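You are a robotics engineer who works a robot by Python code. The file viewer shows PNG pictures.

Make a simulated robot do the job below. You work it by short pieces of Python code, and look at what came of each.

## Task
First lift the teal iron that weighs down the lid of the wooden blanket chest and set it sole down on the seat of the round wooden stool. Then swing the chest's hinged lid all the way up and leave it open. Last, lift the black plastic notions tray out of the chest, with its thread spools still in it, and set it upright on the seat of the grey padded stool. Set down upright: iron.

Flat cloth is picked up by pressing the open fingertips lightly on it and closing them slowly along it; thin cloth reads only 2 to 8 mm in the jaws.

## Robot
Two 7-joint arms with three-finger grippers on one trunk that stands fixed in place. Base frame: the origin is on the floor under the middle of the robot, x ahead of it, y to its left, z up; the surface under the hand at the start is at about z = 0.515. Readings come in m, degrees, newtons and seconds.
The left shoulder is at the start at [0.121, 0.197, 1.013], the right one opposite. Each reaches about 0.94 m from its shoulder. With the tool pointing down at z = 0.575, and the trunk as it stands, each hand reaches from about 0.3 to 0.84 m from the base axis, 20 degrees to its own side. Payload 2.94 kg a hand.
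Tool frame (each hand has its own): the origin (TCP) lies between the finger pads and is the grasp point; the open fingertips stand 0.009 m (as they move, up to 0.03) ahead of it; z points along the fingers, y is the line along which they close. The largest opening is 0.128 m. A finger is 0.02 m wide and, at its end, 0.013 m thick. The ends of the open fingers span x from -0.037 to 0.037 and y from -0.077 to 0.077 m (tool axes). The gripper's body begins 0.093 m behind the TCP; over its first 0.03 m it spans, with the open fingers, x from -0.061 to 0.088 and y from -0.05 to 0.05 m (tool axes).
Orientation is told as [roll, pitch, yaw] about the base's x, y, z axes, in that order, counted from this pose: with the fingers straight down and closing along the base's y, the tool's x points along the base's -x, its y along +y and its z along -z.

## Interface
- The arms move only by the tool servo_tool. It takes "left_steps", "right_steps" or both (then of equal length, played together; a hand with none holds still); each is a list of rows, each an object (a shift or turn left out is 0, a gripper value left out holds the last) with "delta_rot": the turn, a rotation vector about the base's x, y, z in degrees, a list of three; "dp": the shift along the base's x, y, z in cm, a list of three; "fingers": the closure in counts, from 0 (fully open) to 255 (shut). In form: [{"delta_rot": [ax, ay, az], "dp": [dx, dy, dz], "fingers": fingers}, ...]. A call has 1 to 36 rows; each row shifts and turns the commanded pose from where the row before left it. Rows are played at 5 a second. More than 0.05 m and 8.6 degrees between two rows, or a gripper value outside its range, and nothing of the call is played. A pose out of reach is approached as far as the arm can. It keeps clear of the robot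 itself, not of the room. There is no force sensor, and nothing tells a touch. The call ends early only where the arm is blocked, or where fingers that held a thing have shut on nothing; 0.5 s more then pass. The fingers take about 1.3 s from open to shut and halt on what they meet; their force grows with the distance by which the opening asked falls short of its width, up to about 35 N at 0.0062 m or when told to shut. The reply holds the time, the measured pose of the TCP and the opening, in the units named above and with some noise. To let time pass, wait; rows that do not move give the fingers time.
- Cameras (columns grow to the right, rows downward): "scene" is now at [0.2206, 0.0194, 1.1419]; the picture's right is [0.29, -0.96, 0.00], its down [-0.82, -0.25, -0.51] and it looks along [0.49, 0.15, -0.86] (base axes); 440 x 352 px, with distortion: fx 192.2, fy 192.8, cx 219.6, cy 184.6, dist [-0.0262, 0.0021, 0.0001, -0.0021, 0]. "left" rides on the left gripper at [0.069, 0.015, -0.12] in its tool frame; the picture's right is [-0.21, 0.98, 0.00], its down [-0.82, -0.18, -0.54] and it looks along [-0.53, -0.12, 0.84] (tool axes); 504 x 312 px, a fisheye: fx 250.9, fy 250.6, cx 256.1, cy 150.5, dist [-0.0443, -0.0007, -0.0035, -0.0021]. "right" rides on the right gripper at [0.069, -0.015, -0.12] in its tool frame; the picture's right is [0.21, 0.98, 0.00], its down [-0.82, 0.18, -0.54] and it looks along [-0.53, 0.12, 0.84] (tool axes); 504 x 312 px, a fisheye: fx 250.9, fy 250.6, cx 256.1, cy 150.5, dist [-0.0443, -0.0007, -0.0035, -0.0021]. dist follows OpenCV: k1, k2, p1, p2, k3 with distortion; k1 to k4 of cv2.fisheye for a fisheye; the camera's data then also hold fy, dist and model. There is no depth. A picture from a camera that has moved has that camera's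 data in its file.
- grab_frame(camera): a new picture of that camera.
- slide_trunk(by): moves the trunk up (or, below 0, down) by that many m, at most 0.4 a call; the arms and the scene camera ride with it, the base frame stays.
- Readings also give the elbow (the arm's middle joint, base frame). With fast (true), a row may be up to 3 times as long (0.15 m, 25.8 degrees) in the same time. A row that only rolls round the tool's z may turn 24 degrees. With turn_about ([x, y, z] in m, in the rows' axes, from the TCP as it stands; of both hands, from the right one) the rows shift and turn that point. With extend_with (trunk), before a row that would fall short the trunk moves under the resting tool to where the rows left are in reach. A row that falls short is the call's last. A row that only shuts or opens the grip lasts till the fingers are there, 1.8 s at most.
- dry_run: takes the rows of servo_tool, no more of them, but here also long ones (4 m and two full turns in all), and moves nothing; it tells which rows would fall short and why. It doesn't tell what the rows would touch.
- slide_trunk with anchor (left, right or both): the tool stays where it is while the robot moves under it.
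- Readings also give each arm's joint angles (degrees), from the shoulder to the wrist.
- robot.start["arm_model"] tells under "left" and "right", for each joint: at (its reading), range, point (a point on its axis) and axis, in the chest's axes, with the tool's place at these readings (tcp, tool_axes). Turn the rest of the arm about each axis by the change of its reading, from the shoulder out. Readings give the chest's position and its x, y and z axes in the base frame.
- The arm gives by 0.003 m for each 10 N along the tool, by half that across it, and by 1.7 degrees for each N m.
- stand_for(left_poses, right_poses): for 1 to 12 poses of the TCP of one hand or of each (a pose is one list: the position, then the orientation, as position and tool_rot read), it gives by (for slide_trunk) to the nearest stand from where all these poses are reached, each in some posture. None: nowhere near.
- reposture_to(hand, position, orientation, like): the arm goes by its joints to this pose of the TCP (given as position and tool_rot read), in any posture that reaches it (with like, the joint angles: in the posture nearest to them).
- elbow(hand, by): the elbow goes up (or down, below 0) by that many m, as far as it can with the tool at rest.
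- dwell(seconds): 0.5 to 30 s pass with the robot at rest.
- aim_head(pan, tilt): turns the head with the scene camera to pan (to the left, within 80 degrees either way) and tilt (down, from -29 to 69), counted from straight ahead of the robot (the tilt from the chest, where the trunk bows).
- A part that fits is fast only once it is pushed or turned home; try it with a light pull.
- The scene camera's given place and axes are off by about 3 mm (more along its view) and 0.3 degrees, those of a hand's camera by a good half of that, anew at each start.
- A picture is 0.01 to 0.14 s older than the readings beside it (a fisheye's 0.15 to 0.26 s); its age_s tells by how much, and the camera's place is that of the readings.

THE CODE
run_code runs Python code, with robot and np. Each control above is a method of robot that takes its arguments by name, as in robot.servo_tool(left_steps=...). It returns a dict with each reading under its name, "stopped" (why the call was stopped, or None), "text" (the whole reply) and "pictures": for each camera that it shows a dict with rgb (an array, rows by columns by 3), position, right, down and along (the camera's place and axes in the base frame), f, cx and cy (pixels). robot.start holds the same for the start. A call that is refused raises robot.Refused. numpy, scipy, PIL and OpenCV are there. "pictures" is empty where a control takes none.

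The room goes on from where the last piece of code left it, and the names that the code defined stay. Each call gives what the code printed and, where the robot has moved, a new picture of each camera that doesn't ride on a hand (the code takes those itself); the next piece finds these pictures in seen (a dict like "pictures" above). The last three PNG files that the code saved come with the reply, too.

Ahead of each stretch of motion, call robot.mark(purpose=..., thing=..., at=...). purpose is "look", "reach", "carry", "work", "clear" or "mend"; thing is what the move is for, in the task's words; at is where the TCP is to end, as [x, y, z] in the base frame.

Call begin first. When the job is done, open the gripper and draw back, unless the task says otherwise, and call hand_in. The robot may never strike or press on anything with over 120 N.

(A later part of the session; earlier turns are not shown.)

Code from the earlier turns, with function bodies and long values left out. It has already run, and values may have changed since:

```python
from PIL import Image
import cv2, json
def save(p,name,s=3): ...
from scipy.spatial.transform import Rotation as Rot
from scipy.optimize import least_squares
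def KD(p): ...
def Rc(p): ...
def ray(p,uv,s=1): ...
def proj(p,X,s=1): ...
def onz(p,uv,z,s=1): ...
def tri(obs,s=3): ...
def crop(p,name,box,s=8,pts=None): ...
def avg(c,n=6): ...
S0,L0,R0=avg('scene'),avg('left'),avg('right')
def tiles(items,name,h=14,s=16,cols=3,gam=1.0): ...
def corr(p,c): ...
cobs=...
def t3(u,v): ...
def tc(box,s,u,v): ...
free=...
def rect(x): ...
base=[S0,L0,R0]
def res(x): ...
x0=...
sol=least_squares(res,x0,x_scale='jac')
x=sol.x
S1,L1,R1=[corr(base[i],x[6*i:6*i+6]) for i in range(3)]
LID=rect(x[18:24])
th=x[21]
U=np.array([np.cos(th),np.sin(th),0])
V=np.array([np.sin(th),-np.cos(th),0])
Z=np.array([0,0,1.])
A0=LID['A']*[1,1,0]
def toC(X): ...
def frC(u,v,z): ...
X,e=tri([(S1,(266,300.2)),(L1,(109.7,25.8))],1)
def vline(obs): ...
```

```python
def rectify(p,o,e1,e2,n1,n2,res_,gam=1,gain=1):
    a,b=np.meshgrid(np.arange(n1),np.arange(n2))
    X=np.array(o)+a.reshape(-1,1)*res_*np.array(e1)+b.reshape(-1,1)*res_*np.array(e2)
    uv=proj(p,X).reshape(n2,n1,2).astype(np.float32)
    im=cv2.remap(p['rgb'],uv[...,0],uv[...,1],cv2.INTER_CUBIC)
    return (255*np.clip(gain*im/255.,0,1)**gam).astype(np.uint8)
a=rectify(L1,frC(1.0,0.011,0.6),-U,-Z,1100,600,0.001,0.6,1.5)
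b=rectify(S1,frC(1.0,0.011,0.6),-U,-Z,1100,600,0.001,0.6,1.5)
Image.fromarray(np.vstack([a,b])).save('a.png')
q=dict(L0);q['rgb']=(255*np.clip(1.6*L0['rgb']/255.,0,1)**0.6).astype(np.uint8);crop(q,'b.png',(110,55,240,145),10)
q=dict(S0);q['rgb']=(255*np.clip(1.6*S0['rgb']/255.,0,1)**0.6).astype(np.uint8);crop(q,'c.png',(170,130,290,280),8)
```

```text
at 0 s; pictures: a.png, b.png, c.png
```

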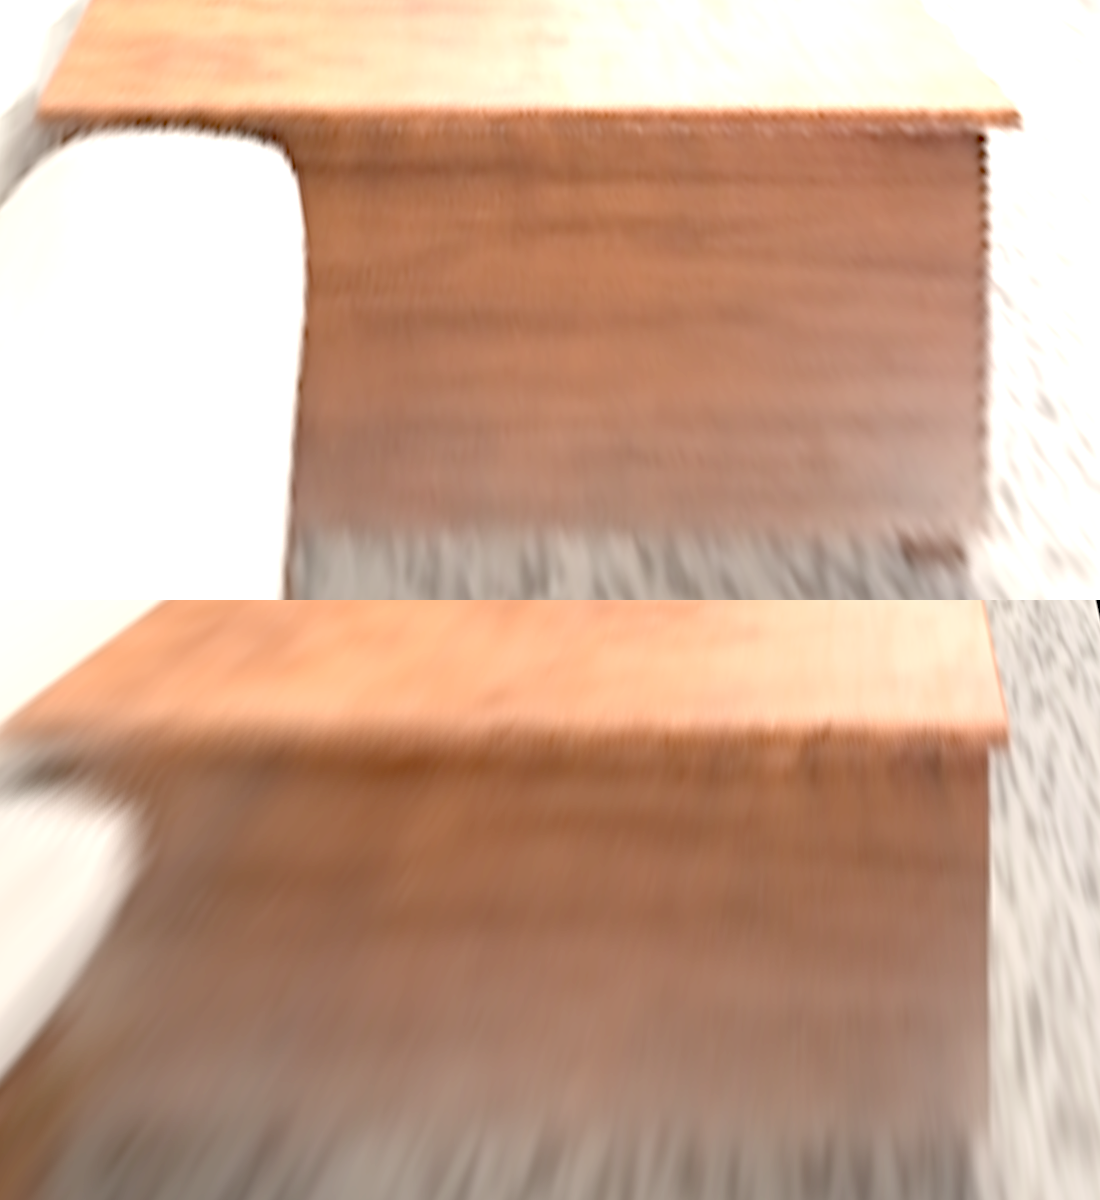

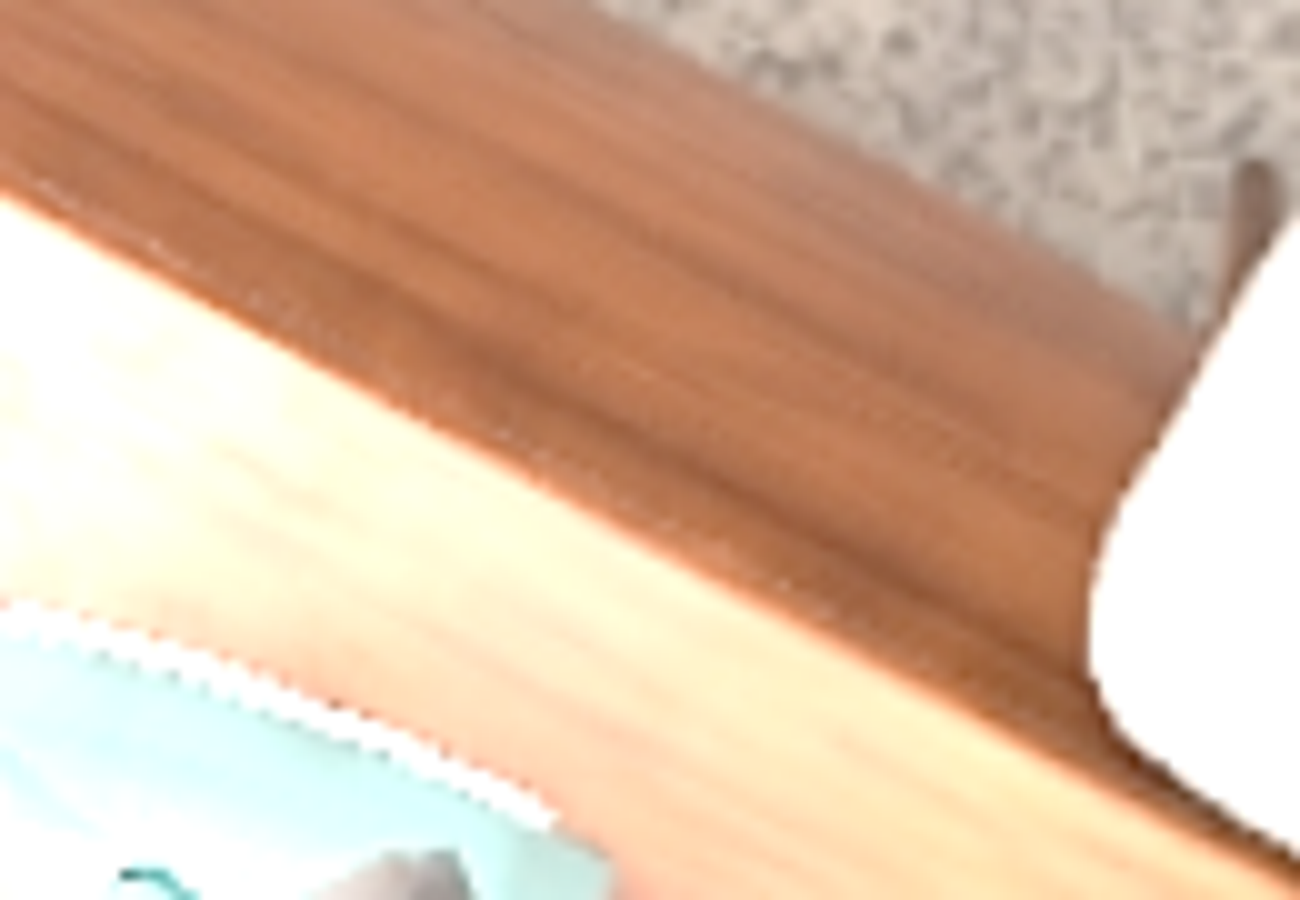

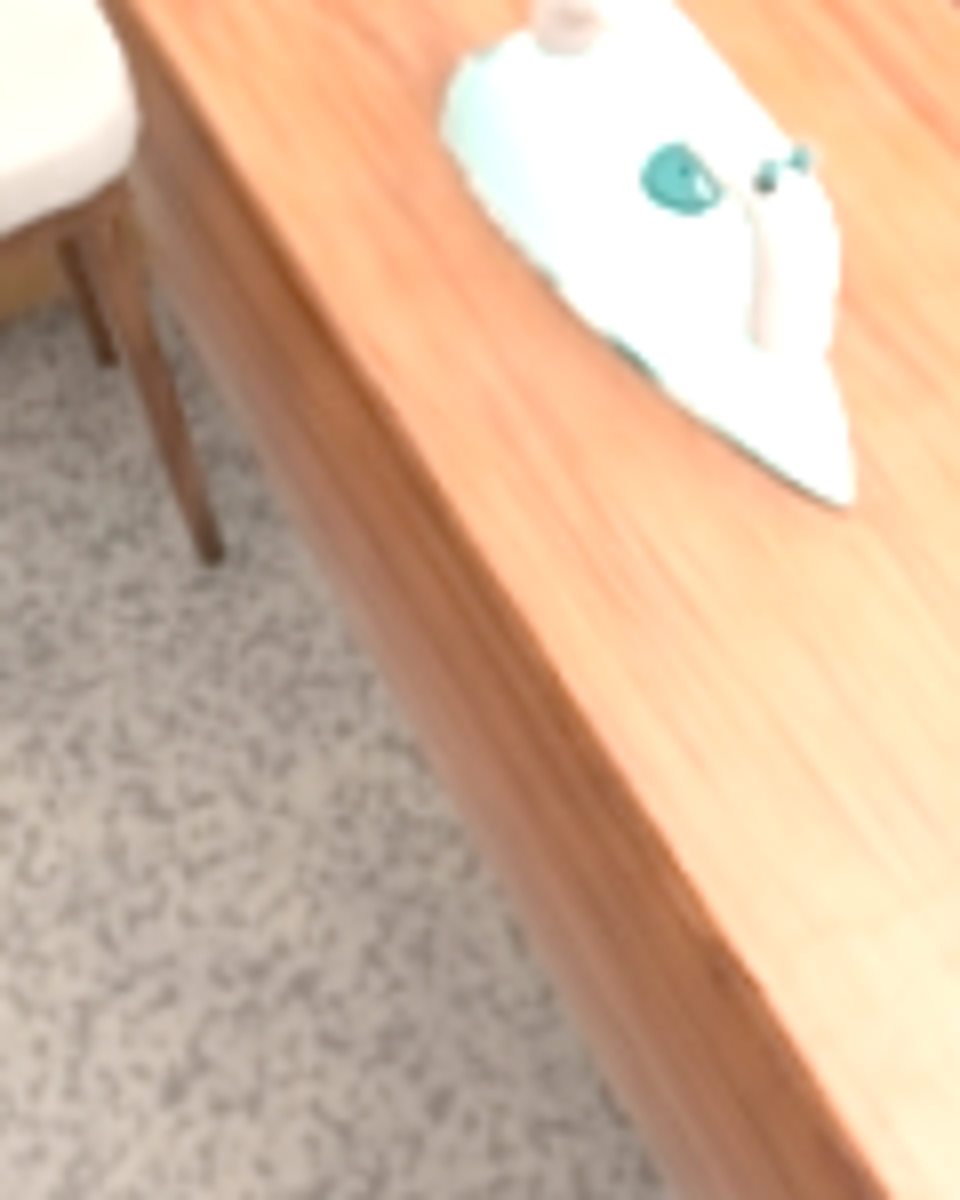

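```python
sb=(40,95);lb=(200,0)
ptsS=[tc(sb,7,*q) for q in [(72,660),(100,580),(160,503),(240,445),(320,412),(400,402),(470,412),(530,452)]]
ptsS2=[tc(sb,7,*q) for q in [(565,550),(540,630),(480,700),(400,760),(300,795)]]
ptsL=[tc(lb,7,*q) for q in [(1198,10),(1222,120),(1200,235),(1140,325),(1040,400),(920,426),(800,405),(700,357)]]
ptsL2=[tc(lb,7,*q) for q in [(572,60),(590,190),(630,275)]]
ptsR=[t3(*q) for q in [(1393,215),(1380,160),(1378,280),(1345,320),(1310,331)]]
def resr(x):
    r=[]
    for p,pts in [(S1,ptsS+ptsS2),(L1,ptsL+ptsL2),(R1,ptsR)]:
        for uv in pts: r.append(np.linalg.norm(onz(p,uv,x[2])[:2]-x[:2])-x[3])
    return r
s=least_squares(resr,[0.45,0.65,0.5,0.15]);print(s.x,s.fun,toC(s.x[:3])); RS=s.x
# stereo correlation over seat texture
def ncc(a,b):
    a=a.astype(float).mean(2);b=b.astype(float).mean(2)
    a=cv2.GaussianBlur(a,(0,0),2)-cv2.GaussianBlur(a,(0,0),12);b=cv2.GaussianBlur(b,(0,0),2)-cv2.GaussianBlur(b,(0,0),12)
    return (a*b).sum()/np.sqrt((a*a).sum()*(b*b).sum())
for z in np.arange(RS[2]-0.02,RS[2]+0.025,0.004):
    o=[RS[0]-0.09,RS[1]-0.09,z]
    a,b,c=[rectify(p,o,[1,0,0],[0,1,0],120,120,0.0015) for p in (S1,L1,R1)]
    print(round(z,3),round(ncc(a,b),3),round(ncc(c,b),3))
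# top views in chest coordinates
def top(p,z,u0,u1,v0,v1,res_=0.001,gam=1,gain=1,step=0.05):
    a=rectify(p,frC(u1,v0,z),V,-U,int(round((v1-v0)/res_)),int(round((u1-u0)/res_)),res_,gam,gain).copy()
    for u in np.arange(np.ceil(u0/step)*step,u1,step):
        y=int(round((u1-u)/res_)); cv2.putText(a,'%.2f'%u,(0,y+4),0,0.4,(0,0,255),1)
        for v in np.arange(np.ceil(v0/step)*step,v1,step): cv2.circle(a,(int(round((v-v0)/res_)),y),1,(0,0,255),-1)
    for v in np.arange(np.ceil(v0/step)*step,v1,step): cv2.putText(a,'%.2f'%v,(int((v-v0)/res_)-15,10),0,0.4,(0,0,255),1)
    return a
Image.fromarray(np.vstack([np.hstack([top(p,z,0.58,1.05,-0.42,0.05) for p in (S1,L1,R1)]) for z in (0.45,0.48,0.51)])).save('a.png')
Image.fromarray(np.vstack([np.hstack([top(p,z,0.28,0.66,0.05,0.28,0.0005) for p in (S1,L1,R1)]) for z in (0.52,0.635)])).save('b.png')
```

```text
[0.4795 0.6916 0.4465 0.1445] [-0.0015 -0.0032 -0.002  -0.0004  0.0013  0.0005  0.0008 -0.001   0.0012  0.0021 -0.0005  0.0004 -0.0018 -0.0016 -0.0002 -0.0007 -0.0018  0.0007
  0.0016  0.0012  0.0031 -0.0054 -0.0036 -0.0008  0.003   0.0092 -0.002  -0.0001  0.0018] [ 0.7883 -0.476   0.4465]
0.427 -0.033 -0.049
0.431 -0.01 -0.031
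0.435 0.026 0.0
0.439 0.067 0.044
0.443 0.102 0.087
0.447 0.123 0.111
0.451 0.12 0.105
0.455 0.093 0.07
0.459 0.051 0.018
0.463 0.009 -0.032
0.467 -0.018 -0.065
0.471 -0.03 -0.076
at 0 s; pictures: a.png, b.png
```

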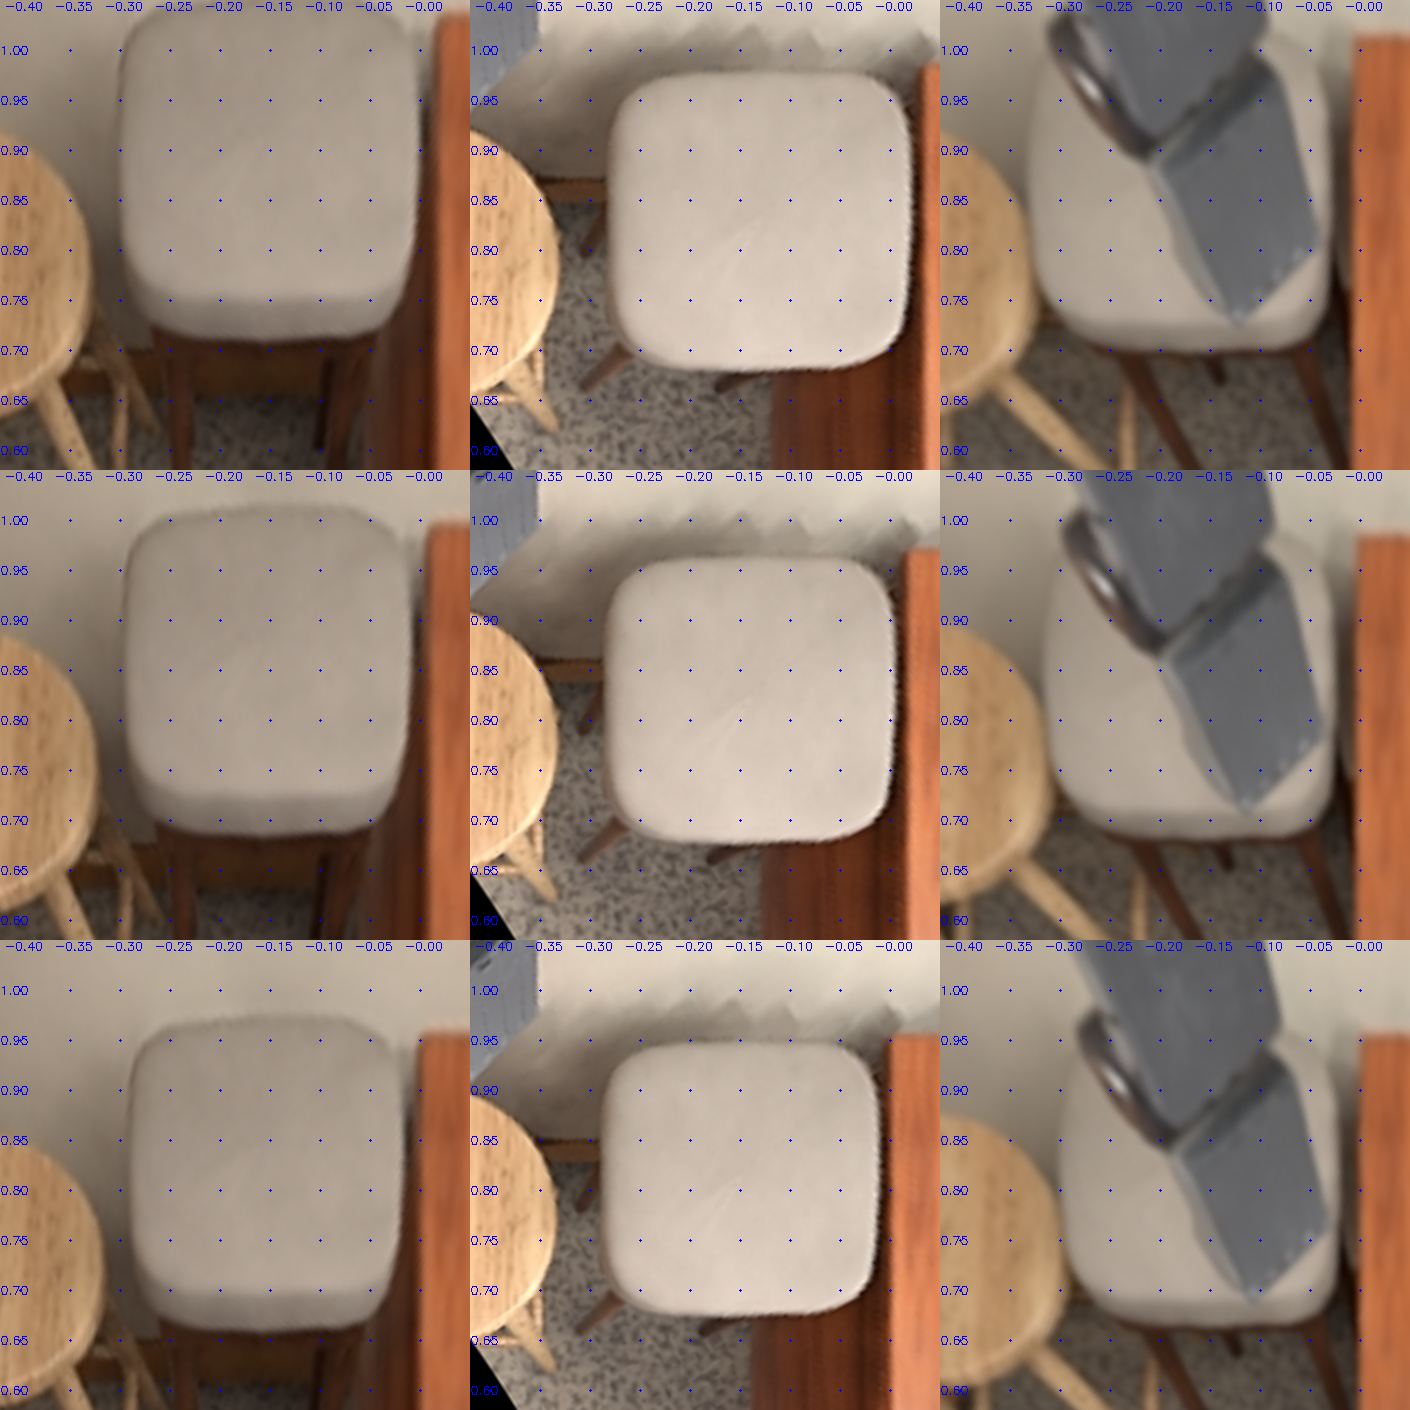

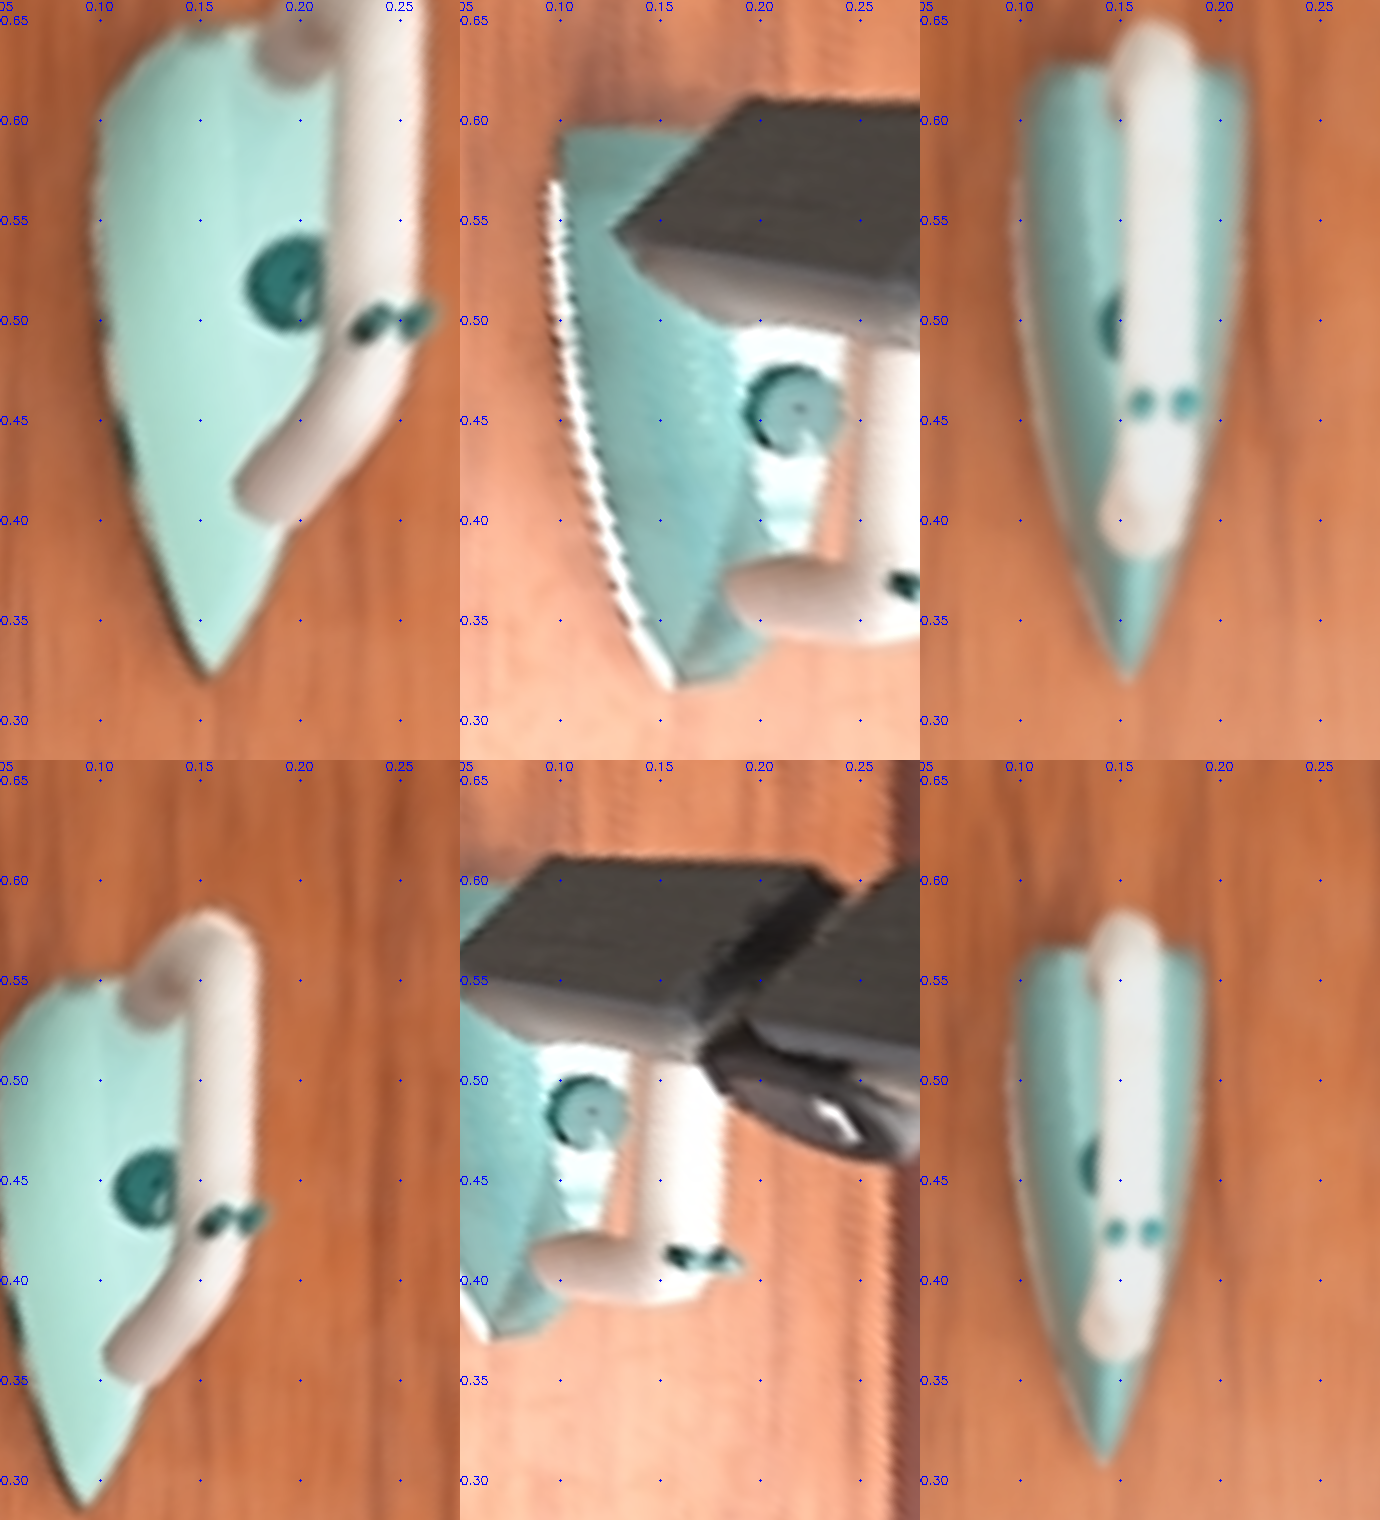

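```python
print('dresser',[toC(onz(S1,q,0,3)) for q in [(300,895),(290,880),(272,780),(255,670)]])
print('wall',[toC(onz(S1,tc(sb,7,*q),0)) for q in [(580,670),(800,582),(950,520)]], toC(onz(L1,tc(lb,7,800,480),0)))
print('bed flower',toC(tri([(S1,(975,298)),(R1,(556,528))])[0]),toC(tri([(S1,(1185,262)),(R1,(340,574))])[0]))
print('bed corner pattern',toC(tri([(S1,(1050,412)),(R1,(465,372))])[0]), toC(tri([(S1,(886,274)),(R1,(661,586))])[0]))
AM=robot.start['arm_model']
def fkc(h,q):
    m=AM[h];Rr=np.eye(3);t=np.zeros(3);pts=[]
    for i in range(7):
        p=np.array(m['point'][i]);a=np.array(m['axis'][i]);a/=np.linalg.norm(a)
        pts.append(Rr@p+t)
        Ri=Rot.from_rotvec(a*np.radians(q[i]-m['at'][i])).as_matrix()
        t=Rr@(p-Ri@p)+t;Rr=Rr@Ri
    return Rr@np.array(m['tcp'])+t,Rr@np.array(m['tool_axes']).T,np.array(pts)
def fk(h,q,st):
    p,Rr,pts=fkc(h,q);C=np.array(st['chest axes']).T;c=np.array(st['chest position'])
    return C@p+c,C@Rr,pts@C.T+c
st=robot.start
for h in ('left','right'):
    print(h,*fk(h,st[h+'_joint angles'],st),sep='\n')
R0T=np.diag([-1.,1,-1])
def rpy2R(r): return Rot.from_euler('xyz',r,degrees=True).as_matrix()@R0T
def R2rpy(M): return Rot.from_matrix(M@R0T.T).as_euler('xyz',degrees=True)
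G=frC(0.487,0.154,0.64);print(G)
print(robot.stand_for(left_poses=[list(G)+[0,0,45],[0.49,0.71,0.575,0,0,60]]))
```

```text
dresser [array([ 0.4189, -0.7244,  0.    ]), array([ 0.4503, -0.7352,  0.    ]), array([ 0.6356, -0.7325,  0.    ]), array([ 0.8751, -0.7251,  0.    ])]
wall [array([ 0.9936, -0.4593,  0.    ]), array([ 0.9886, -0.239 ,  0.    ]), array([ 0.9875, -0.0785,  0.    ])] [ 0.9951 -0.2769  0.    ]
bed flower [0.5163 0.4979 0.6684] [0.4099 0.7317 0.7139]
bed corner pattern [0.3444 0.4839 0.624 ] [0.6612 0.486  0.6225]
left
[0.5065 0.4728 1.0442]
[[-1.     -0.0001 -0.0002]
 [-0.0001  1.     -0.0006]
 [ 0.0002 -0.0005 -1.    ]]
[[0.104  0.1256 1.0176]
 [0.1205 0.1965 1.013 ]
 [0.1392 0.2993 1.0449]
 [0.2099 0.5302 1.132 ]
 [0.3079 0.5321 1.186 ]
 [0.5066 0.4729 1.2822]
 [0.5066 0.4729 1.2272]]
right
[ 0.5584 -0.0689  1.1113]
[[-1.     -0.0007  0.0005]
 [-0.0006  1.     -0.0005]
 [-0.0005 -0.0004 -1.    ]]
[[ 0.1039 -0.1256  1.0176]
 [ 0.1364 -0.1868  1.0405]
 [ 0.2216 -0.2406  1.0825]
 [ 0.4305 -0.3397  1.1941]
 [ 0.4881 -0.2632  1.2521]
 [ 0.5583 -0.0687  1.3493]
 [ 0.5583 -0.0688  1.2943]]
[0.7125 0.0332 0.64  ]
{'stopped': None, 'text': 'by: 0.0', 'by': 0.0, 'pictures': {}}
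at 0 s; pictures: scene
```

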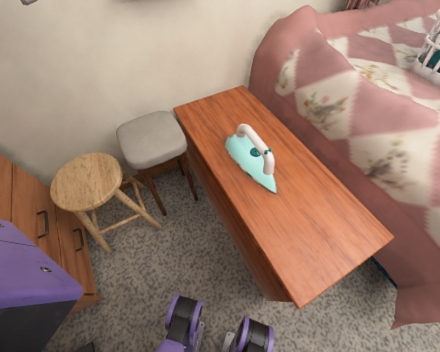

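```python
ims=[rectify(p,frC(1.0,-0.9,1.4),V,-Z,500,470,0.003) for p in (S1,L1,R1)]
Image.fromarray(np.hstack(ims)).save('a.png')
from scipy.spatial.transform import Slerp
from scipy.interpolate import CubicSpline
CMD={h:[np.array(st[h+'_position']),rpy2R(st[h+'_tool_rot'])] for h in ('left','right')}
def rows_from(h,poses,fing=None,start=None):
    p,Rr=start if start is not None else CMD[h]; rows=[]
    for i,(pn,Rn) in enumerate(poses):
        r={'dp':[float(a) for a in (pn-p)*100],'delta_rot':[float(a) for a in Rot.from_matrix(Rn@Rr.T).as_rotvec(degrees=True)]}
        if fing is not None:
            f=fing[i] if hasattr(fing,'__len__') else fing
            if f is not None: r['fingers']=int(round(f))
        rows.append(r);p,Rr=pn,Rn
    return rows
def ease(n,a=0.25,b=0.3):
    t=(np.arange(n)+0.5)/n; v=np.minimum(1,np.minimum(t/max(a,1e-6),(1-t)/max(b,1e-6))); v=np.maximum(v,0.12); s=np.cumsum(v); return s/s[-1]
def bez(ctrl,t):
    c=[np.array(a,float) for a in ctrl]
    while len(c)>1: c=[(1-t)*c[i]+t*c[i+1] for i in range(len(c)-1)]
    return c[0]
def path(ctrl,Ra,Rb,n,rot=(0,1),a=0.25,b=0.3):
    ts=np.linspace(0,1,400);ps=np.array([bez(ctrl,t) for t in ts]);l=np.r_[0,np.cumsum(np.linalg.norm(np.diff(ps,axis=0),axis=1))]
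    l=l/l[-1] if l[-1]>1e-9 else ts
    sl=Slerp([0,1],Rot.from_matrix([Ra,Rb]));out=[]
    for s in ease(n,a,b):
        out.append((bez(ctrl,np.interp(s,l,ts)),sl(np.clip((s-rot[0])/(rot[1]-rot[0]),0,1)).as_matrix()))
    return out
def chk(rows): return max(np.linalg.norm(r['dp']) for r in rows),max(np.linalg.norm(r['delta_rot']) for r in rows)
Rg=rpy2R([0,0,45])
for yaw in (45,60,80):
    Rp=rpy2R([0,0,yaw])
    poses=[(G+0.15*Z,Rg),(G,Rg),(G+0.12*Z,Rg),(np.array([0.6,0.4,0.76]),Rg),(np.array([0.495,0.71,0.72]),Rp),(np.array([0.495,0.71,0.57]),Rp)]
    print(robot.dry_run(left_steps=rows_from('left',poses)))
```

```text
{'stopped': None, 'text': "left hand would fall short: row 1, 2, 3, 4, 5, 6 (row 1: the arm would meet the robot's body; short by 0.219 m and 18.0 degrees; another posture of the arm reaches the last pose; with extend_with the robot looks for a place from which the rows are in reach)", 'left hand would fall short': "row 1, 2, 3, 4, 5, 6 (row 1: the arm would meet the robot's body; short by 0.219 m and 18.0 degrees; another posture of the arm reaches the last pose; with extend_with the robot looks for a place from which the rows are in reach)", 'pictures': {}}
{'stopped': None, 'text': "left hand would fall short: row 1, 2, 3, 4, 5, 6 (row 1: the arm would meet the robot's body; short by 0.219 m and 18.0 degrees; another posture of the arm reaches the last pose; with extend_with the robot looks for a place from which the rows are in reach)", 'left hand would fall short': "row 1, 2, 3, 4, 5, 6 (row 1: the arm would meet the robot's body; short by 0.219 m and 18.0 degrees; another posture of the arm reaches the last pose; with extend_with the robot looks for a place from which the rows are in reach)", 'pictures': {}}
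{'stopped': None, 'text': "left hand would fall short: row 1, 2, 3, 4, 5, 6 (row 1: the arm would meet the robot's body; short by 0.219 m and 18.0 degrees; another posture of the arm reaches the last pose; with extend_with the robot looks for a place from which the rows are in reach)", 'left hand would fall short': "row 1, 2, 3, 4, 5, 6 (row 1: the arm would meet the robot's body; short by 0.219 m and 18.0 degrees; another posture of the arm reaches the last pose; with extend_with the robot looks for a place from which the rows are in reach)", 'pictures': {}}
at 0 s; pictures: scene, a.png
```

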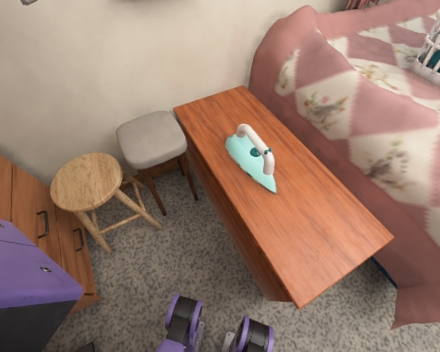

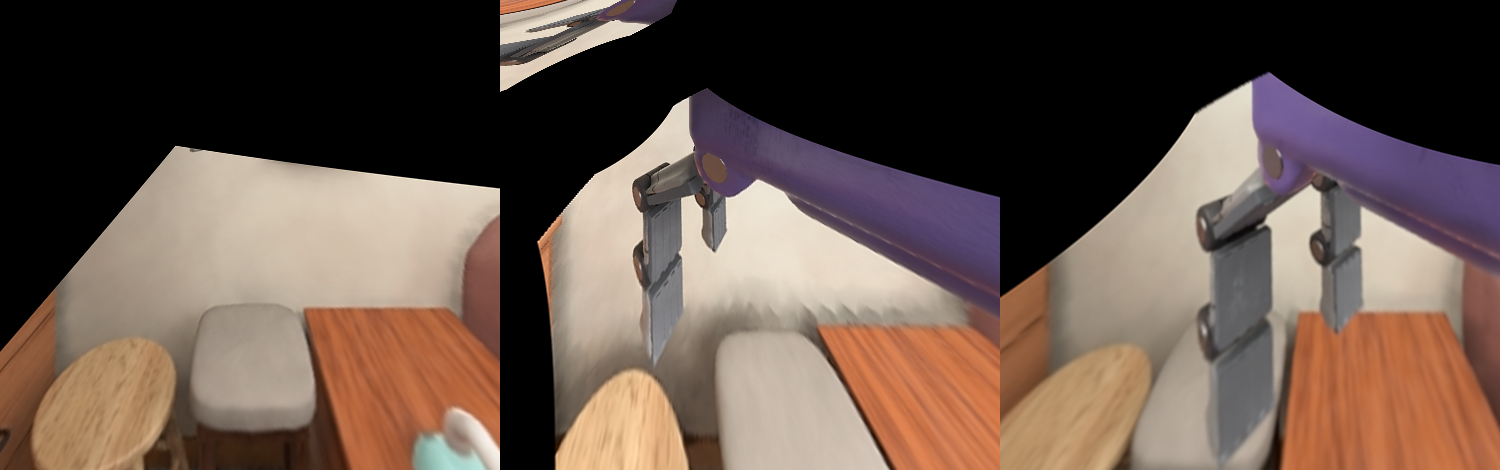

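```python
def ik(h,p,Rr,q0,st,w=0.002):
    lo,hi=np.array(AM[h]['range']).T
    def f(q):
        pp,RR,_=fk(h,q,st)
        return np.r_[(pp-p)*10,Rot.from_matrix(RR@Rr.T).as_rotvec()*2,w*np.radians(q-q0)]
    s=least_squares(f,np.clip(q0,lo+.01,hi-.01),bounds=(lo,hi),x_scale=30)
    return s.x,np.linalg.norm(s.fun[:3])/10,np.degrees(np.linalg.norm(s.fun[3:6])/2)
HV,HZ=0.405,0.494
def lidpose(ang,u,v0=0.08,z0=0.5035,flip=False,hv=None,hz=None):
    hv=HV if hv is None else hv; hz=HZ if hz is None else hz
    Rl=Rot.from_rotvec(U*np.radians(ang)).as_matrix()
    Rt=np.array([V,-Z,U]).T if not flip else np.array([-V,Z,U]).T
    H=frC(u,hv,hz); return H+Rl@(frC(u,v0,z0)-H),Rl@Rt
print(toC(lidpose(90,0)[0]),np.linalg.det(lidpose(0,0)[1]))
for flip in (False,True):
    pre=lidpose(0,-0.10,flip=flip)
    print('flip',flip,pre[0],R2rpy(pre[1]),np.degrees(Rot.from_matrix(pre[1]@CMD['right'][1].T).magnitude()))
    poses=path([CMD['right'][0],frC(-0.12,0.1,0.95),pre[0]],CMD['right'][1],pre[1],10,a=0.01,b=0.01)+[lidpose(a,-0.01,flip=flip) for a in range(0,121,15)]
    q=np.array(st['right_joint angles'])
    for p,Rr in poses:
        q,e1,e2=ik('right',p,Rr,q,st,0.02);print(q.round(0),round(e1,3),round(e2,1),fk('right',q,st)[2][3].round(2))
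    print(robot.dry_run(right_steps=rows_from('right',poses))['text'])
```

```text
[0.     0.4145 0.819 ] 1.0
flip False [ 0.2454 -0.3299  0.5035] [-90.       0.     135.0484] 148.63315418822305
[ 146.   74.  -62.  114.  -67.  111. -113.] 0.0 0.0 [ 0.39 -0.41  1.18]
[ 143.   87.  -58.  135.  -70.  106. -118.] 0.0 0.0 [ 0.33 -0.47  1.17]
[  99.   88.   -6.  144.  -71.  115. -129.] 0.023 7.5 [ 0.32 -0.5   1.07]
[ -13.   96.   89.  144.  -74.   90. -163.] 0.056 18.3 [ 0.14 -0.56  1.08]
[  33.   71.   59.  144.  -72.  115. -172.] 0.089 32.9 [ 0.18 -0.54  0.9 ]
[  29.   68.   53.  144.  -78.  115. -172.] 0.121 52.1 [ 0.16 -0.53  0.88]
[ -66.   64.   46.  144. -164.   -8. -172.] 0.059 30.7 [-0.08 -0.5   1.14]
[ -59.   74.   36.  133. -164.  -15. -172.] 0.078 48.0 [-0.03 -0.53  1.11]
[ -35.   82.    9.  113. -164.  -33. -172.] 0.091 64.1 [ 0.02 -0.56  1.04]
[  28.   39.  -32.   15. -164. -115. -172.] 0.11 71.9 [ 0.11 -0.4   0.71]
[  44.   35.  -48.    2. -164. -115. -172.] 0.12 71.5 [ 0.2  -0.35  0.69]
[  33.   45.  -36.   31. -164. -115. -172.] 0.121 61.3 [ 0.14 -0.42  0.73]
[ -24.   77.    8.  112. -164.  -45. -172.] 0.06 38.5 [ 0.02 -0.55  0.99]
[ -27.   73.   17.  112. -164.  -50. -172.] 0.028 17.5 [-0.01 -0.55  0.99]
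[ -26.   73.   21.  108. -162.  -53. -170.] 0.0 0.0 [-0.   -0.55  0.99]
[ -24.   83.   22.   96. -154.  -59. -151.] 0.0 0.0 [ 0.06 -0.56  1.02]
[  -6.   90.    7.   78. -153.  -67. -129.] 0.0 0.0 [ 0.12 -0.56  1.01]
[  31.   85.  -18.   52. -164.  -77. -101.] 0.0 0.0 [ 0.19 -0.55  0.95]
[  67.   72.  -50.   10. -164.  -93.  -81.] 0.014 4.6 [ 0.31 -0.49  0.89]
right hand would fall short: row 3, 4, 5, 6, 7, 8, 9, 10, 11, 12, 13, 14, 15, 16, 17, 18, 19 (row 3: joint 4 at its end (1 is at the shoulder); short by 0.048 m and 8.0 degrees; the last pose is in reach with the trunk moved by -0.1 m; with extend_with the robot looks for a place from which the rows are in reach)
flip True [ 0.2454 -0.3299  0.5035] [ 90.       0.     -44.9516] 98.40375507231376
[ 143.   79.  -61.  111.  -60.  104. -104.] 0.0 0.0 [ 0.37 -0.43  1.17]
[ 138.  100.  -60.  127.  -55.   90. -107.] 0.0 0.0 [ 0.27 -0.51  1.15]
[ 138.  123.  -68.  140.  -52.   75. -118.] 0.0 0.0 [ 0.13 -0.54  1.12]
[ 114.  147.  -70.  144.  -38.   57. -151.] 0.009 2.6 [-0.01 -0.5   1.16]
[ 110.  147.  -91.  142.  -34.   48. -172.] 0.033 9.0 [-0.01 -0.5   1.16]
[ 115.  147. -111.  143.  -44.   40. -172.] 0.047 14.4 [-0.01 -0.5   1.14]
[ 117.  147. -133.  144.  -57.   23. -172.] 0.052 21.7 [-0.02 -0.51  1.12]
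[ 124.  147. -147.  139.  -62.   18. -172.] 0.048 31.3 [-0.03 -0.51  1.09]
[ 125.  147. -147.  135.  -57.   23. -172.] 0.086 42.3 [-0.03 -0.51  1.09]
[ 125.  147. -147.  132.  -53.   24. -172.] 0.154 52.0 [-0.03 -0.51  1.09]
[  60.   63. -127.   84. -106.  -98. -114.] 0.0 0.0 [ 0.26 -0.47  0.82]
[  68.   76. -132.  101. -110.  -95. -103.] 0.0 0.0 [ 0.27 -0.51  0.9 ]
[  77.   90. -136.  111. -116.  -89.  -83.] 0.0 0.0 [ 0.26 -0.54  0.99]
[  84.  105. -133.  114. -122.  -82.  -54.] 0.0 0.0 [ 0.21 -0.55  1.07]
[  88.  115. -125.  110. -126.  -77.  -22.] 0.0 0.0 [ 0.17 -0.55  1.11]
[  91.  115. -119.   99. -127.  -77.    7.] 0.0 0.0 [ 0.17 -0.54  1.11]
[  93.  108. -117.   81. -126.  -82.   34.] 0.0 0.0 [ 0.21 -0.54  1.08]
[  88.   94. -117.   53. -120.  -91.   61.] 0.0 0.0 [ 0.27 -0.53  1.02]
[  73.   73. -105.   10. -115.  -96.   95.] 0.014 4.6 [ 0.31 -0.49  0.89]
right hand would fall short: row 4, 5, 6, 7, 8, 9, 10, 11, 12, 13, 14, 15, 16, 17, 19 (row 4: joint 4 at its end (1 is at the shoulder); short by 0.047 m and 6.0 degrees; the last pose is in reach with the trunk moved by -0.1 m; with extend_with the robot looks for a place from which the rows are in reach)
at 0 s; pictures: scene
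```

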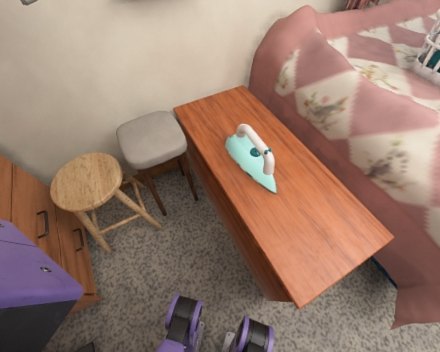

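```python
rng=np.random.default_rng(0)
pre=lidpose(0,-0.10)
lo,hi=np.array(AM['right']['range']).T
sols=[]
for k in range(60):
    q,e1,e2=ik('right',*pre,rng.uniform(lo,hi),st,0.002)
    if e1<0.002 and e2<0.5 and q[5]>0: sols.append(q)
for q in sorted(sols,key=lambda q:q[0]): print(q.round(0),fk('right',q,st)[2][3].round(2))
q0=np.array(st['right_joint angles'])
q1,_,_=ik('right',*pre,np.array([10,70,-50,85,20,80,-110.]),st,0.01)
print(q1)
poses=[]
for t in np.linspace(0,1,13)[1:]:
    p,Rr,pts=fk('right',q0+(q1-q0)*t,st);poses.append((p,Rr));print(p.round(3),toC(p).round(3),R2rpy(Rr).round(0),'elbow',toC(pts[3]).round(2),'wrist',toC(pts[5]).round(2))
print(robot.dry_run(right_steps=rows_from('right',poses+[lidpose(a,-0.01) for a in range(0,116,10)]))['text'])
```

```text
[ -6.  34.   4.  74. -22.  77. -55.] [-0.09 -0.4   0.78]
[ -5.  46. -14.  74.  -2.  74. -68.] [-0.05 -0.46  0.81]
[ -3.  50. -21.  74.   5.  74. -73.] [-0.04 -0.47  0.82]
[ -1.  17.  28.  74. -48.  87. -39.] [-0.09 -0.32  0.73]
[  0.  15.  32.  74. -51.  90. -37.] [-0.09 -0.31  0.73]
[  3.  59. -40.  75.  22.  77. -85.] [ 0.01 -0.5   0.83]
[  6.  62. -47.  75.  28.  78. -88.] [ 0.03 -0.51  0.84]
[ 10.  64. -54.  75.  33.  80. -91.] [ 0.05 -0.51  0.84]
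[ 16.   0.  66.  75. -79. 112. -27.] [-0.02 -0.22  0.67]
[ 18.  68. -69.  75.  42.  85. -97.] [ 0.09 -0.52  0.84]
[ 19.  -1.  70.  75. -82. 114. -27.] [-0.   -0.22  0.67]
[ 19.  -1.  71.  75. -83. 115. -27.] [-0.   -0.21  0.67]
[ 19.  -1.  71.  75. -83. 115. -27.] [-0.   -0.21  0.67]
[ 19.  -1.  71.  75. -83. 115. -27.] [-0.   -0.21  0.67]
[  26.   69.  -83.   75.   49.   89. -101.] [ 0.12 -0.52  0.84]
[  32.   69.  -93.   75.   54.   92. -104.] [ 0.14 -0.52  0.83]
[  42.   68. -110.   75.   62.   99. -108.] [ 0.18 -0.51  0.83]
[  58.   58. -144.   74.   81.  115. -114.] [ 0.25 -0.46  0.79]
[  9.1399  63.9411 -52.6311  74.8433  31.9616  80.0301 -90.8149]
[ 0.552 -0.067  1.035] [0.303 0.111 1.035] [ 5. 17. -2.] elbow [0.03 0.24 1.14] wrist [0.34 0.17 1.26]
[ 0.537 -0.067  0.969] [0.292 0.1   0.969] [ 9. 33. -4.] elbow [0.02 0.25 1.08] wrist [0.35 0.22 1.17]
[ 0.517 -0.069  0.913] [0.277 0.088 0.913] [13. 50. -7.] elbow [0.01 0.26 1.02] wrist [0.34 0.26 1.06]
[ 0.497 -0.073  0.866] [0.259 0.077 0.866] [ 15.  66. -13.] elbow [-0.02  0.26  0.97] wrist [0.32 0.29 0.96]
[ 0.479 -0.081  0.823] [0.241 0.07  0.823] [  3.  82. -33.] elbow [-0.05  0.25  0.92] wrist [0.28 0.3  0.85]
[ 0.463 -0.094  0.782] [0.22  0.067 0.782] [-126.   80. -171.] elbow [-0.09  0.24  0.88] wrist [0.22 0.3  0.76]
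[ 0.448 -0.114  0.74 ] [0.196 0.07  0.74 ] [-131.   64.  174.] elbow [-0.13  0.22  0.84] wrist [0.15 0.29 0.67]
[ 0.43  -0.141  0.694] [0.164 0.077 0.694] [-127.   49.  167.] elbow [-0.18  0.2   0.82] wrist [0.06 0.27 0.6 ]
[ 0.405 -0.176  0.644] [0.121 0.084 0.644] [-121.   34.  161.] elbow [-0.23  0.17  0.81] wrist [-0.03  0.23  0.54]
[ 0.368 -0.22   0.593] [0.064 0.089 0.593] [-112.   21.  154.] elbow [-0.28  0.14  0.81] wrist [-0.13  0.19  0.51]
[ 0.316 -0.272  0.544] [-0.009  0.089  0.544] [-102.    9.  145.] elbow [-0.33  0.1   0.82] wrist [-0.24  0.14  0.5 ]
[ 0.245 -0.33   0.504] [-0.1    0.08   0.504] [-90.   0. 135.] elbow [-0.37  0.07  0.84] wrist [-0.34  0.08  0.5 ]
right hand would fall short: row 3, 5, 6, 7, 8, 9, 10, 11, 12, 13, 14, 15, 16, 17, 18, 19, 20, 21, 22, 23, 24 (row 3: the arm would meet the robot's body; short by 0.02 m and 6.0 degrees; another posture of the arm reaches the last pose; with extend_with the robot looks for a place from which the rows are in reach)
at 0 s; pictures: scene
```

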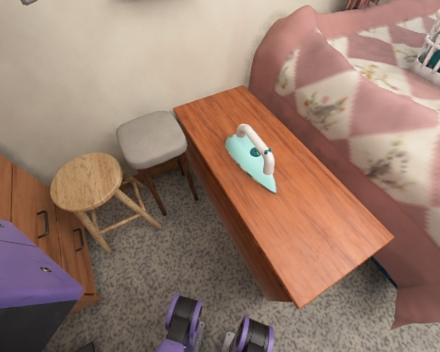

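```python
def dry(left=None,right=None):
    kw={}
    if left is not None: kw['left_steps']=rows_from('left',left)
    if right is not None: kw['right_steps']=rows_from('right',right)
    try: return robot.dry_run(**kw)['text']
    except robot.Refused as e: return 'REFUSED '+str(e)
pl,Rl=CMD['left'];pr,Rr0=CMD['right']
print('L alone',dry(left=path([pl,G+0.15*Z],Rl,Rg,12,a=.01,b=.01)))
print('L alone noturn',dry(left=path([pl,G+0.15*Z],Rl,Rl,12,a=.01,b=.01)))
print('L + R away',dry(left=path([pl,G+0.15*Z],Rl,Rg,12,a=.01,b=.01),right=path([pr,[0.55,-0.42,0.85]],Rr0,Rr0,12,a=.01,b=.01)))
def wpath(wctrl,Rs,n,a=.01,b=.01,ts=None):
    # path of the wrist point, orientation by spline through Rs
    from scipy.spatial.transform import RotationSpline
    tt=np.linspace(0,1,400);ps=np.array([bez(wctrl,t) for t in tt]);l=np.r_[0,np.cumsum(np.linalg.norm(np.diff(ps,axis=0),axis=1))];l/=l[-1]
    sp=RotationSpline(np.linspace(0,1,len(Rs)) if ts is None else ts,Rot.from_matrix(Rs));out=[]
    for s in ease(n,a,b):
        M=sp(s).as_matrix();out.append((bez(wctrl,np.interp(s,l,tt))+0.238*M[:,2],M))
    return out
def wr(p): return p[0]-0.238*p[1][:,2]
for mid in ([0.65,-0.4,1.0],[0.6,-0.55,0.9],[0.7,-0.55,1.0]):
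    ps=wpath([wr(CMD['right']),mid,wr(pre)],[Rr0,pre[1]],16)
    print(mid,dry(right=ps+[lidpose(a,-0.01) for a in range(0,111,10)]))
    q=q0
    for p,M in ps[1::2]:
        q,e1,e2=ik('right',p,M,q,st,0.02);pts=fk('right',q,st)[2];print('  ',q.round(0),round(e1,3),toC(p).round(2),toC(pts[3]).round(2),toC(pts[5]).round(2))
```

```text
L alone left hand would fall short: row 8, 9, 10, 11, 12 (row 8: the arm would meet the robot's body; short by 0.035 m and 3.0 degrees; the last pose is in reach with the trunk moved by 0.1 m; with extend_with the robot looks for a place from which the rows are in reach)
L alone noturn left hand would fall short: row 8, 9, 10, 11, 12 (row 8: the arm would meet the robot's body; short by 0.043 m and 0.0 degrees; the last pose is in reach with the trunk moved by 0.1 m; with extend_with the robot looks for a place from which the rows are in reach)
L + R away left hand would fall short: row 8, 9, 10, 11, 12 (row 8: the arm would meet the robot's body; short by 0.035 m and 3.0 degrees; the last pose is in reach with the trunk moved by 0.1 m; with extend_with the robot looks for a place from which the rows are in reach)
[0.65, -0.4, 1.0] right hand would fall short: row 8, 10, 11, 12, 13, 14, 15, 16, 17, 18, 19, 20, 21, 22, 23 (row 8: joint 5 at its end (1 is at the shoulder); short by 0.009 m and 2.0 degrees; another posture of the arm reaches the last pose; with extend_with the robot looks for a place from which the rows are in reach)
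   [ 137.   77.  -69.  104.  -83.  102. -135.] 0.0 [0.28 0.24 1.01] [-0.07  0.25  1.14] [0.25 0.19 1.24]
   [ 125.   91.  -74.  114. -100.   80. -151.] 0.0 [0.24 0.33 0.92] [-0.16  0.25  1.11] [0.18 0.24 1.13]
   [ 112.  102.  -81.  122. -122.   53. -157.] 0.0 [0.2  0.37 0.83] [-0.23  0.23  1.1 ] [0.1  0.26 1.02]
   [  63.  107.  -54.  124. -164.   32. -139.] 0.0 [0.16 0.37 0.76] [-0.27  0.21  1.08] [0.02 0.25 0.91]
   [   2.   84.    6.  119. -164.   16. -172.] 0.009 [0.11 0.34 0.69] [-0.36  0.15  0.97] [-0.07  0.25  0.83]
   [ -11.   88.    7.  114. -164.   -4. -172.] 0.035 [0.05 0.28 0.63] [-0.37  0.14  1.  ] [-0.13  0.25  0.79]
   [ -14.   89.   -3.  109. -164.  -23. -172.] 0.067 [-0.02  0.19  0.57] [-0.37  0.14  1.01] [-0.19  0.24  0.74]
   [  28.   39.  -32.   15. -164. -115. -172.] 0.11 [-0.1   0.08  0.5 ] [-0.24  0.03  0.71] [-0.35  0.17  0.42]
[0.6, -0.55, 0.9] right hand would fall short: row 9, 10, 11, 12, 13, 14, 15, 16, 17, 18, 19, 20, 21, 22, 23, 24, 25, 26, 27, 28 (row 9: joint 3, 5 at its end (1 is at the shoulder); short by 0.044 m and 10.0 degrees; another posture of the arm reaches the last pose; with extend_with the robot looks for a place from which the rows are in reach)
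   [ 137.   79.  -68.  106.  -82.  103. -135.] 0.0 [0.26 0.24 1.02] [-0.08  0.25  1.14] [0.24 0.19 1.25]
   [ 125.   95.  -73.  115.  -98.   79. -154.] 0.0 [0.22 0.34 0.93] [-0.18  0.25  1.11] [0.16 0.25 1.14]
   [ 113.  106.  -82.  119. -117.   49. -164.] 0.0 [0.18 0.4  0.85] [-0.25  0.22  1.11] [0.08 0.28 1.03]
   [  94.  111.  -86.  119. -164.   23. -140.] 0.0 [0.13 0.42 0.77] [-0.27  0.2   1.1 ] [-0.01  0.29  0.91]
   [ 148.  121. -147.  115. -164.    4. -167.] 0.033 [0.08 0.39 0.7 ] [-0.33  0.16  1.08] [-0.09  0.3   0.87]
   [ 138.  122. -147.  114. -164.  -10. -172.] 0.053 [0.03 0.32 0.63] [-0.34  0.15  1.08] [-0.14  0.28  0.84]
   [ 126.  119. -147.  115. -164.  -17. -172.] 0.084 [-0.03  0.21  0.57] [-0.32  0.16  1.09] [-0.17  0.25  0.81]
   [  28.   39.  -32.   15. -164. -115. -172.] 0.11 [-0.1   0.08  0.5 ] [-0.24  0.03  0.71] [-0.35  0.17  0.42]
[0.7, -0.55, 1.0] right hand would fall short: row 9, 10, 11, 12, 13, 14, 15, 16, 17, 18, 19, 20, 21, 22, 23, 24, 25, 26, 27 (row 9: joint 5 at its end (1 is at the shoulder); short by 0.043 m and 9.0 degrees; another posture of the arm reaches the last pose; with extend_with the robot looks for a place from which the rows are in reach)
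   [ 138.   78.  -69.  100.  -83.  103. -139.] 0.0 [0.27 0.26 1.03] [-0.07  0.25  1.15] [0.24 0.21 1.26]
   [ 126.   93.  -74.  107.  -97.   79. -161.] 0.0 [0.23 0.37 0.94] [-0.17  0.25  1.11] [0.17 0.29 1.15]
   [ 113.  104.  -82.  111. -112.   48. -172.] 0.0 [0.18 0.44 0.86] [-0.23  0.23  1.1 ] [0.08 0.32 1.04]
   [ 100.  109.  -90.  113. -156.   19. -148.] 0.0 [0.14 0.45 0.78] [-0.27  0.21  1.1 ] [-0.01  0.32  0.92]
   [ 148.  120. -147.  112. -164.    2. -165.] 0.031 [0.09 0.41 0.7 ] [-0.32  0.17  1.08] [-0.09  0.31  0.88]
   [ 138.  122. -147.  113. -164.  -10. -172.] 0.052 [0.03 0.32 0.64] [-0.34  0.15  1.08] [-0.14  0.29  0.84]
   [ 127.  120. -147.  115. -164.  -17. -172.] 0.083 [-0.03  0.21  0.57] [-0.33  0.16  1.09] [-0.17  0.25  0.81]
   [  28.   39.  -32.   15. -164. -115. -172.] 0.11 [-0.1   0.08  0.5 ] [-0.24  0.03  0.71] [-0.35  0.17  0.42]
at 0 s; pictures: scene
```

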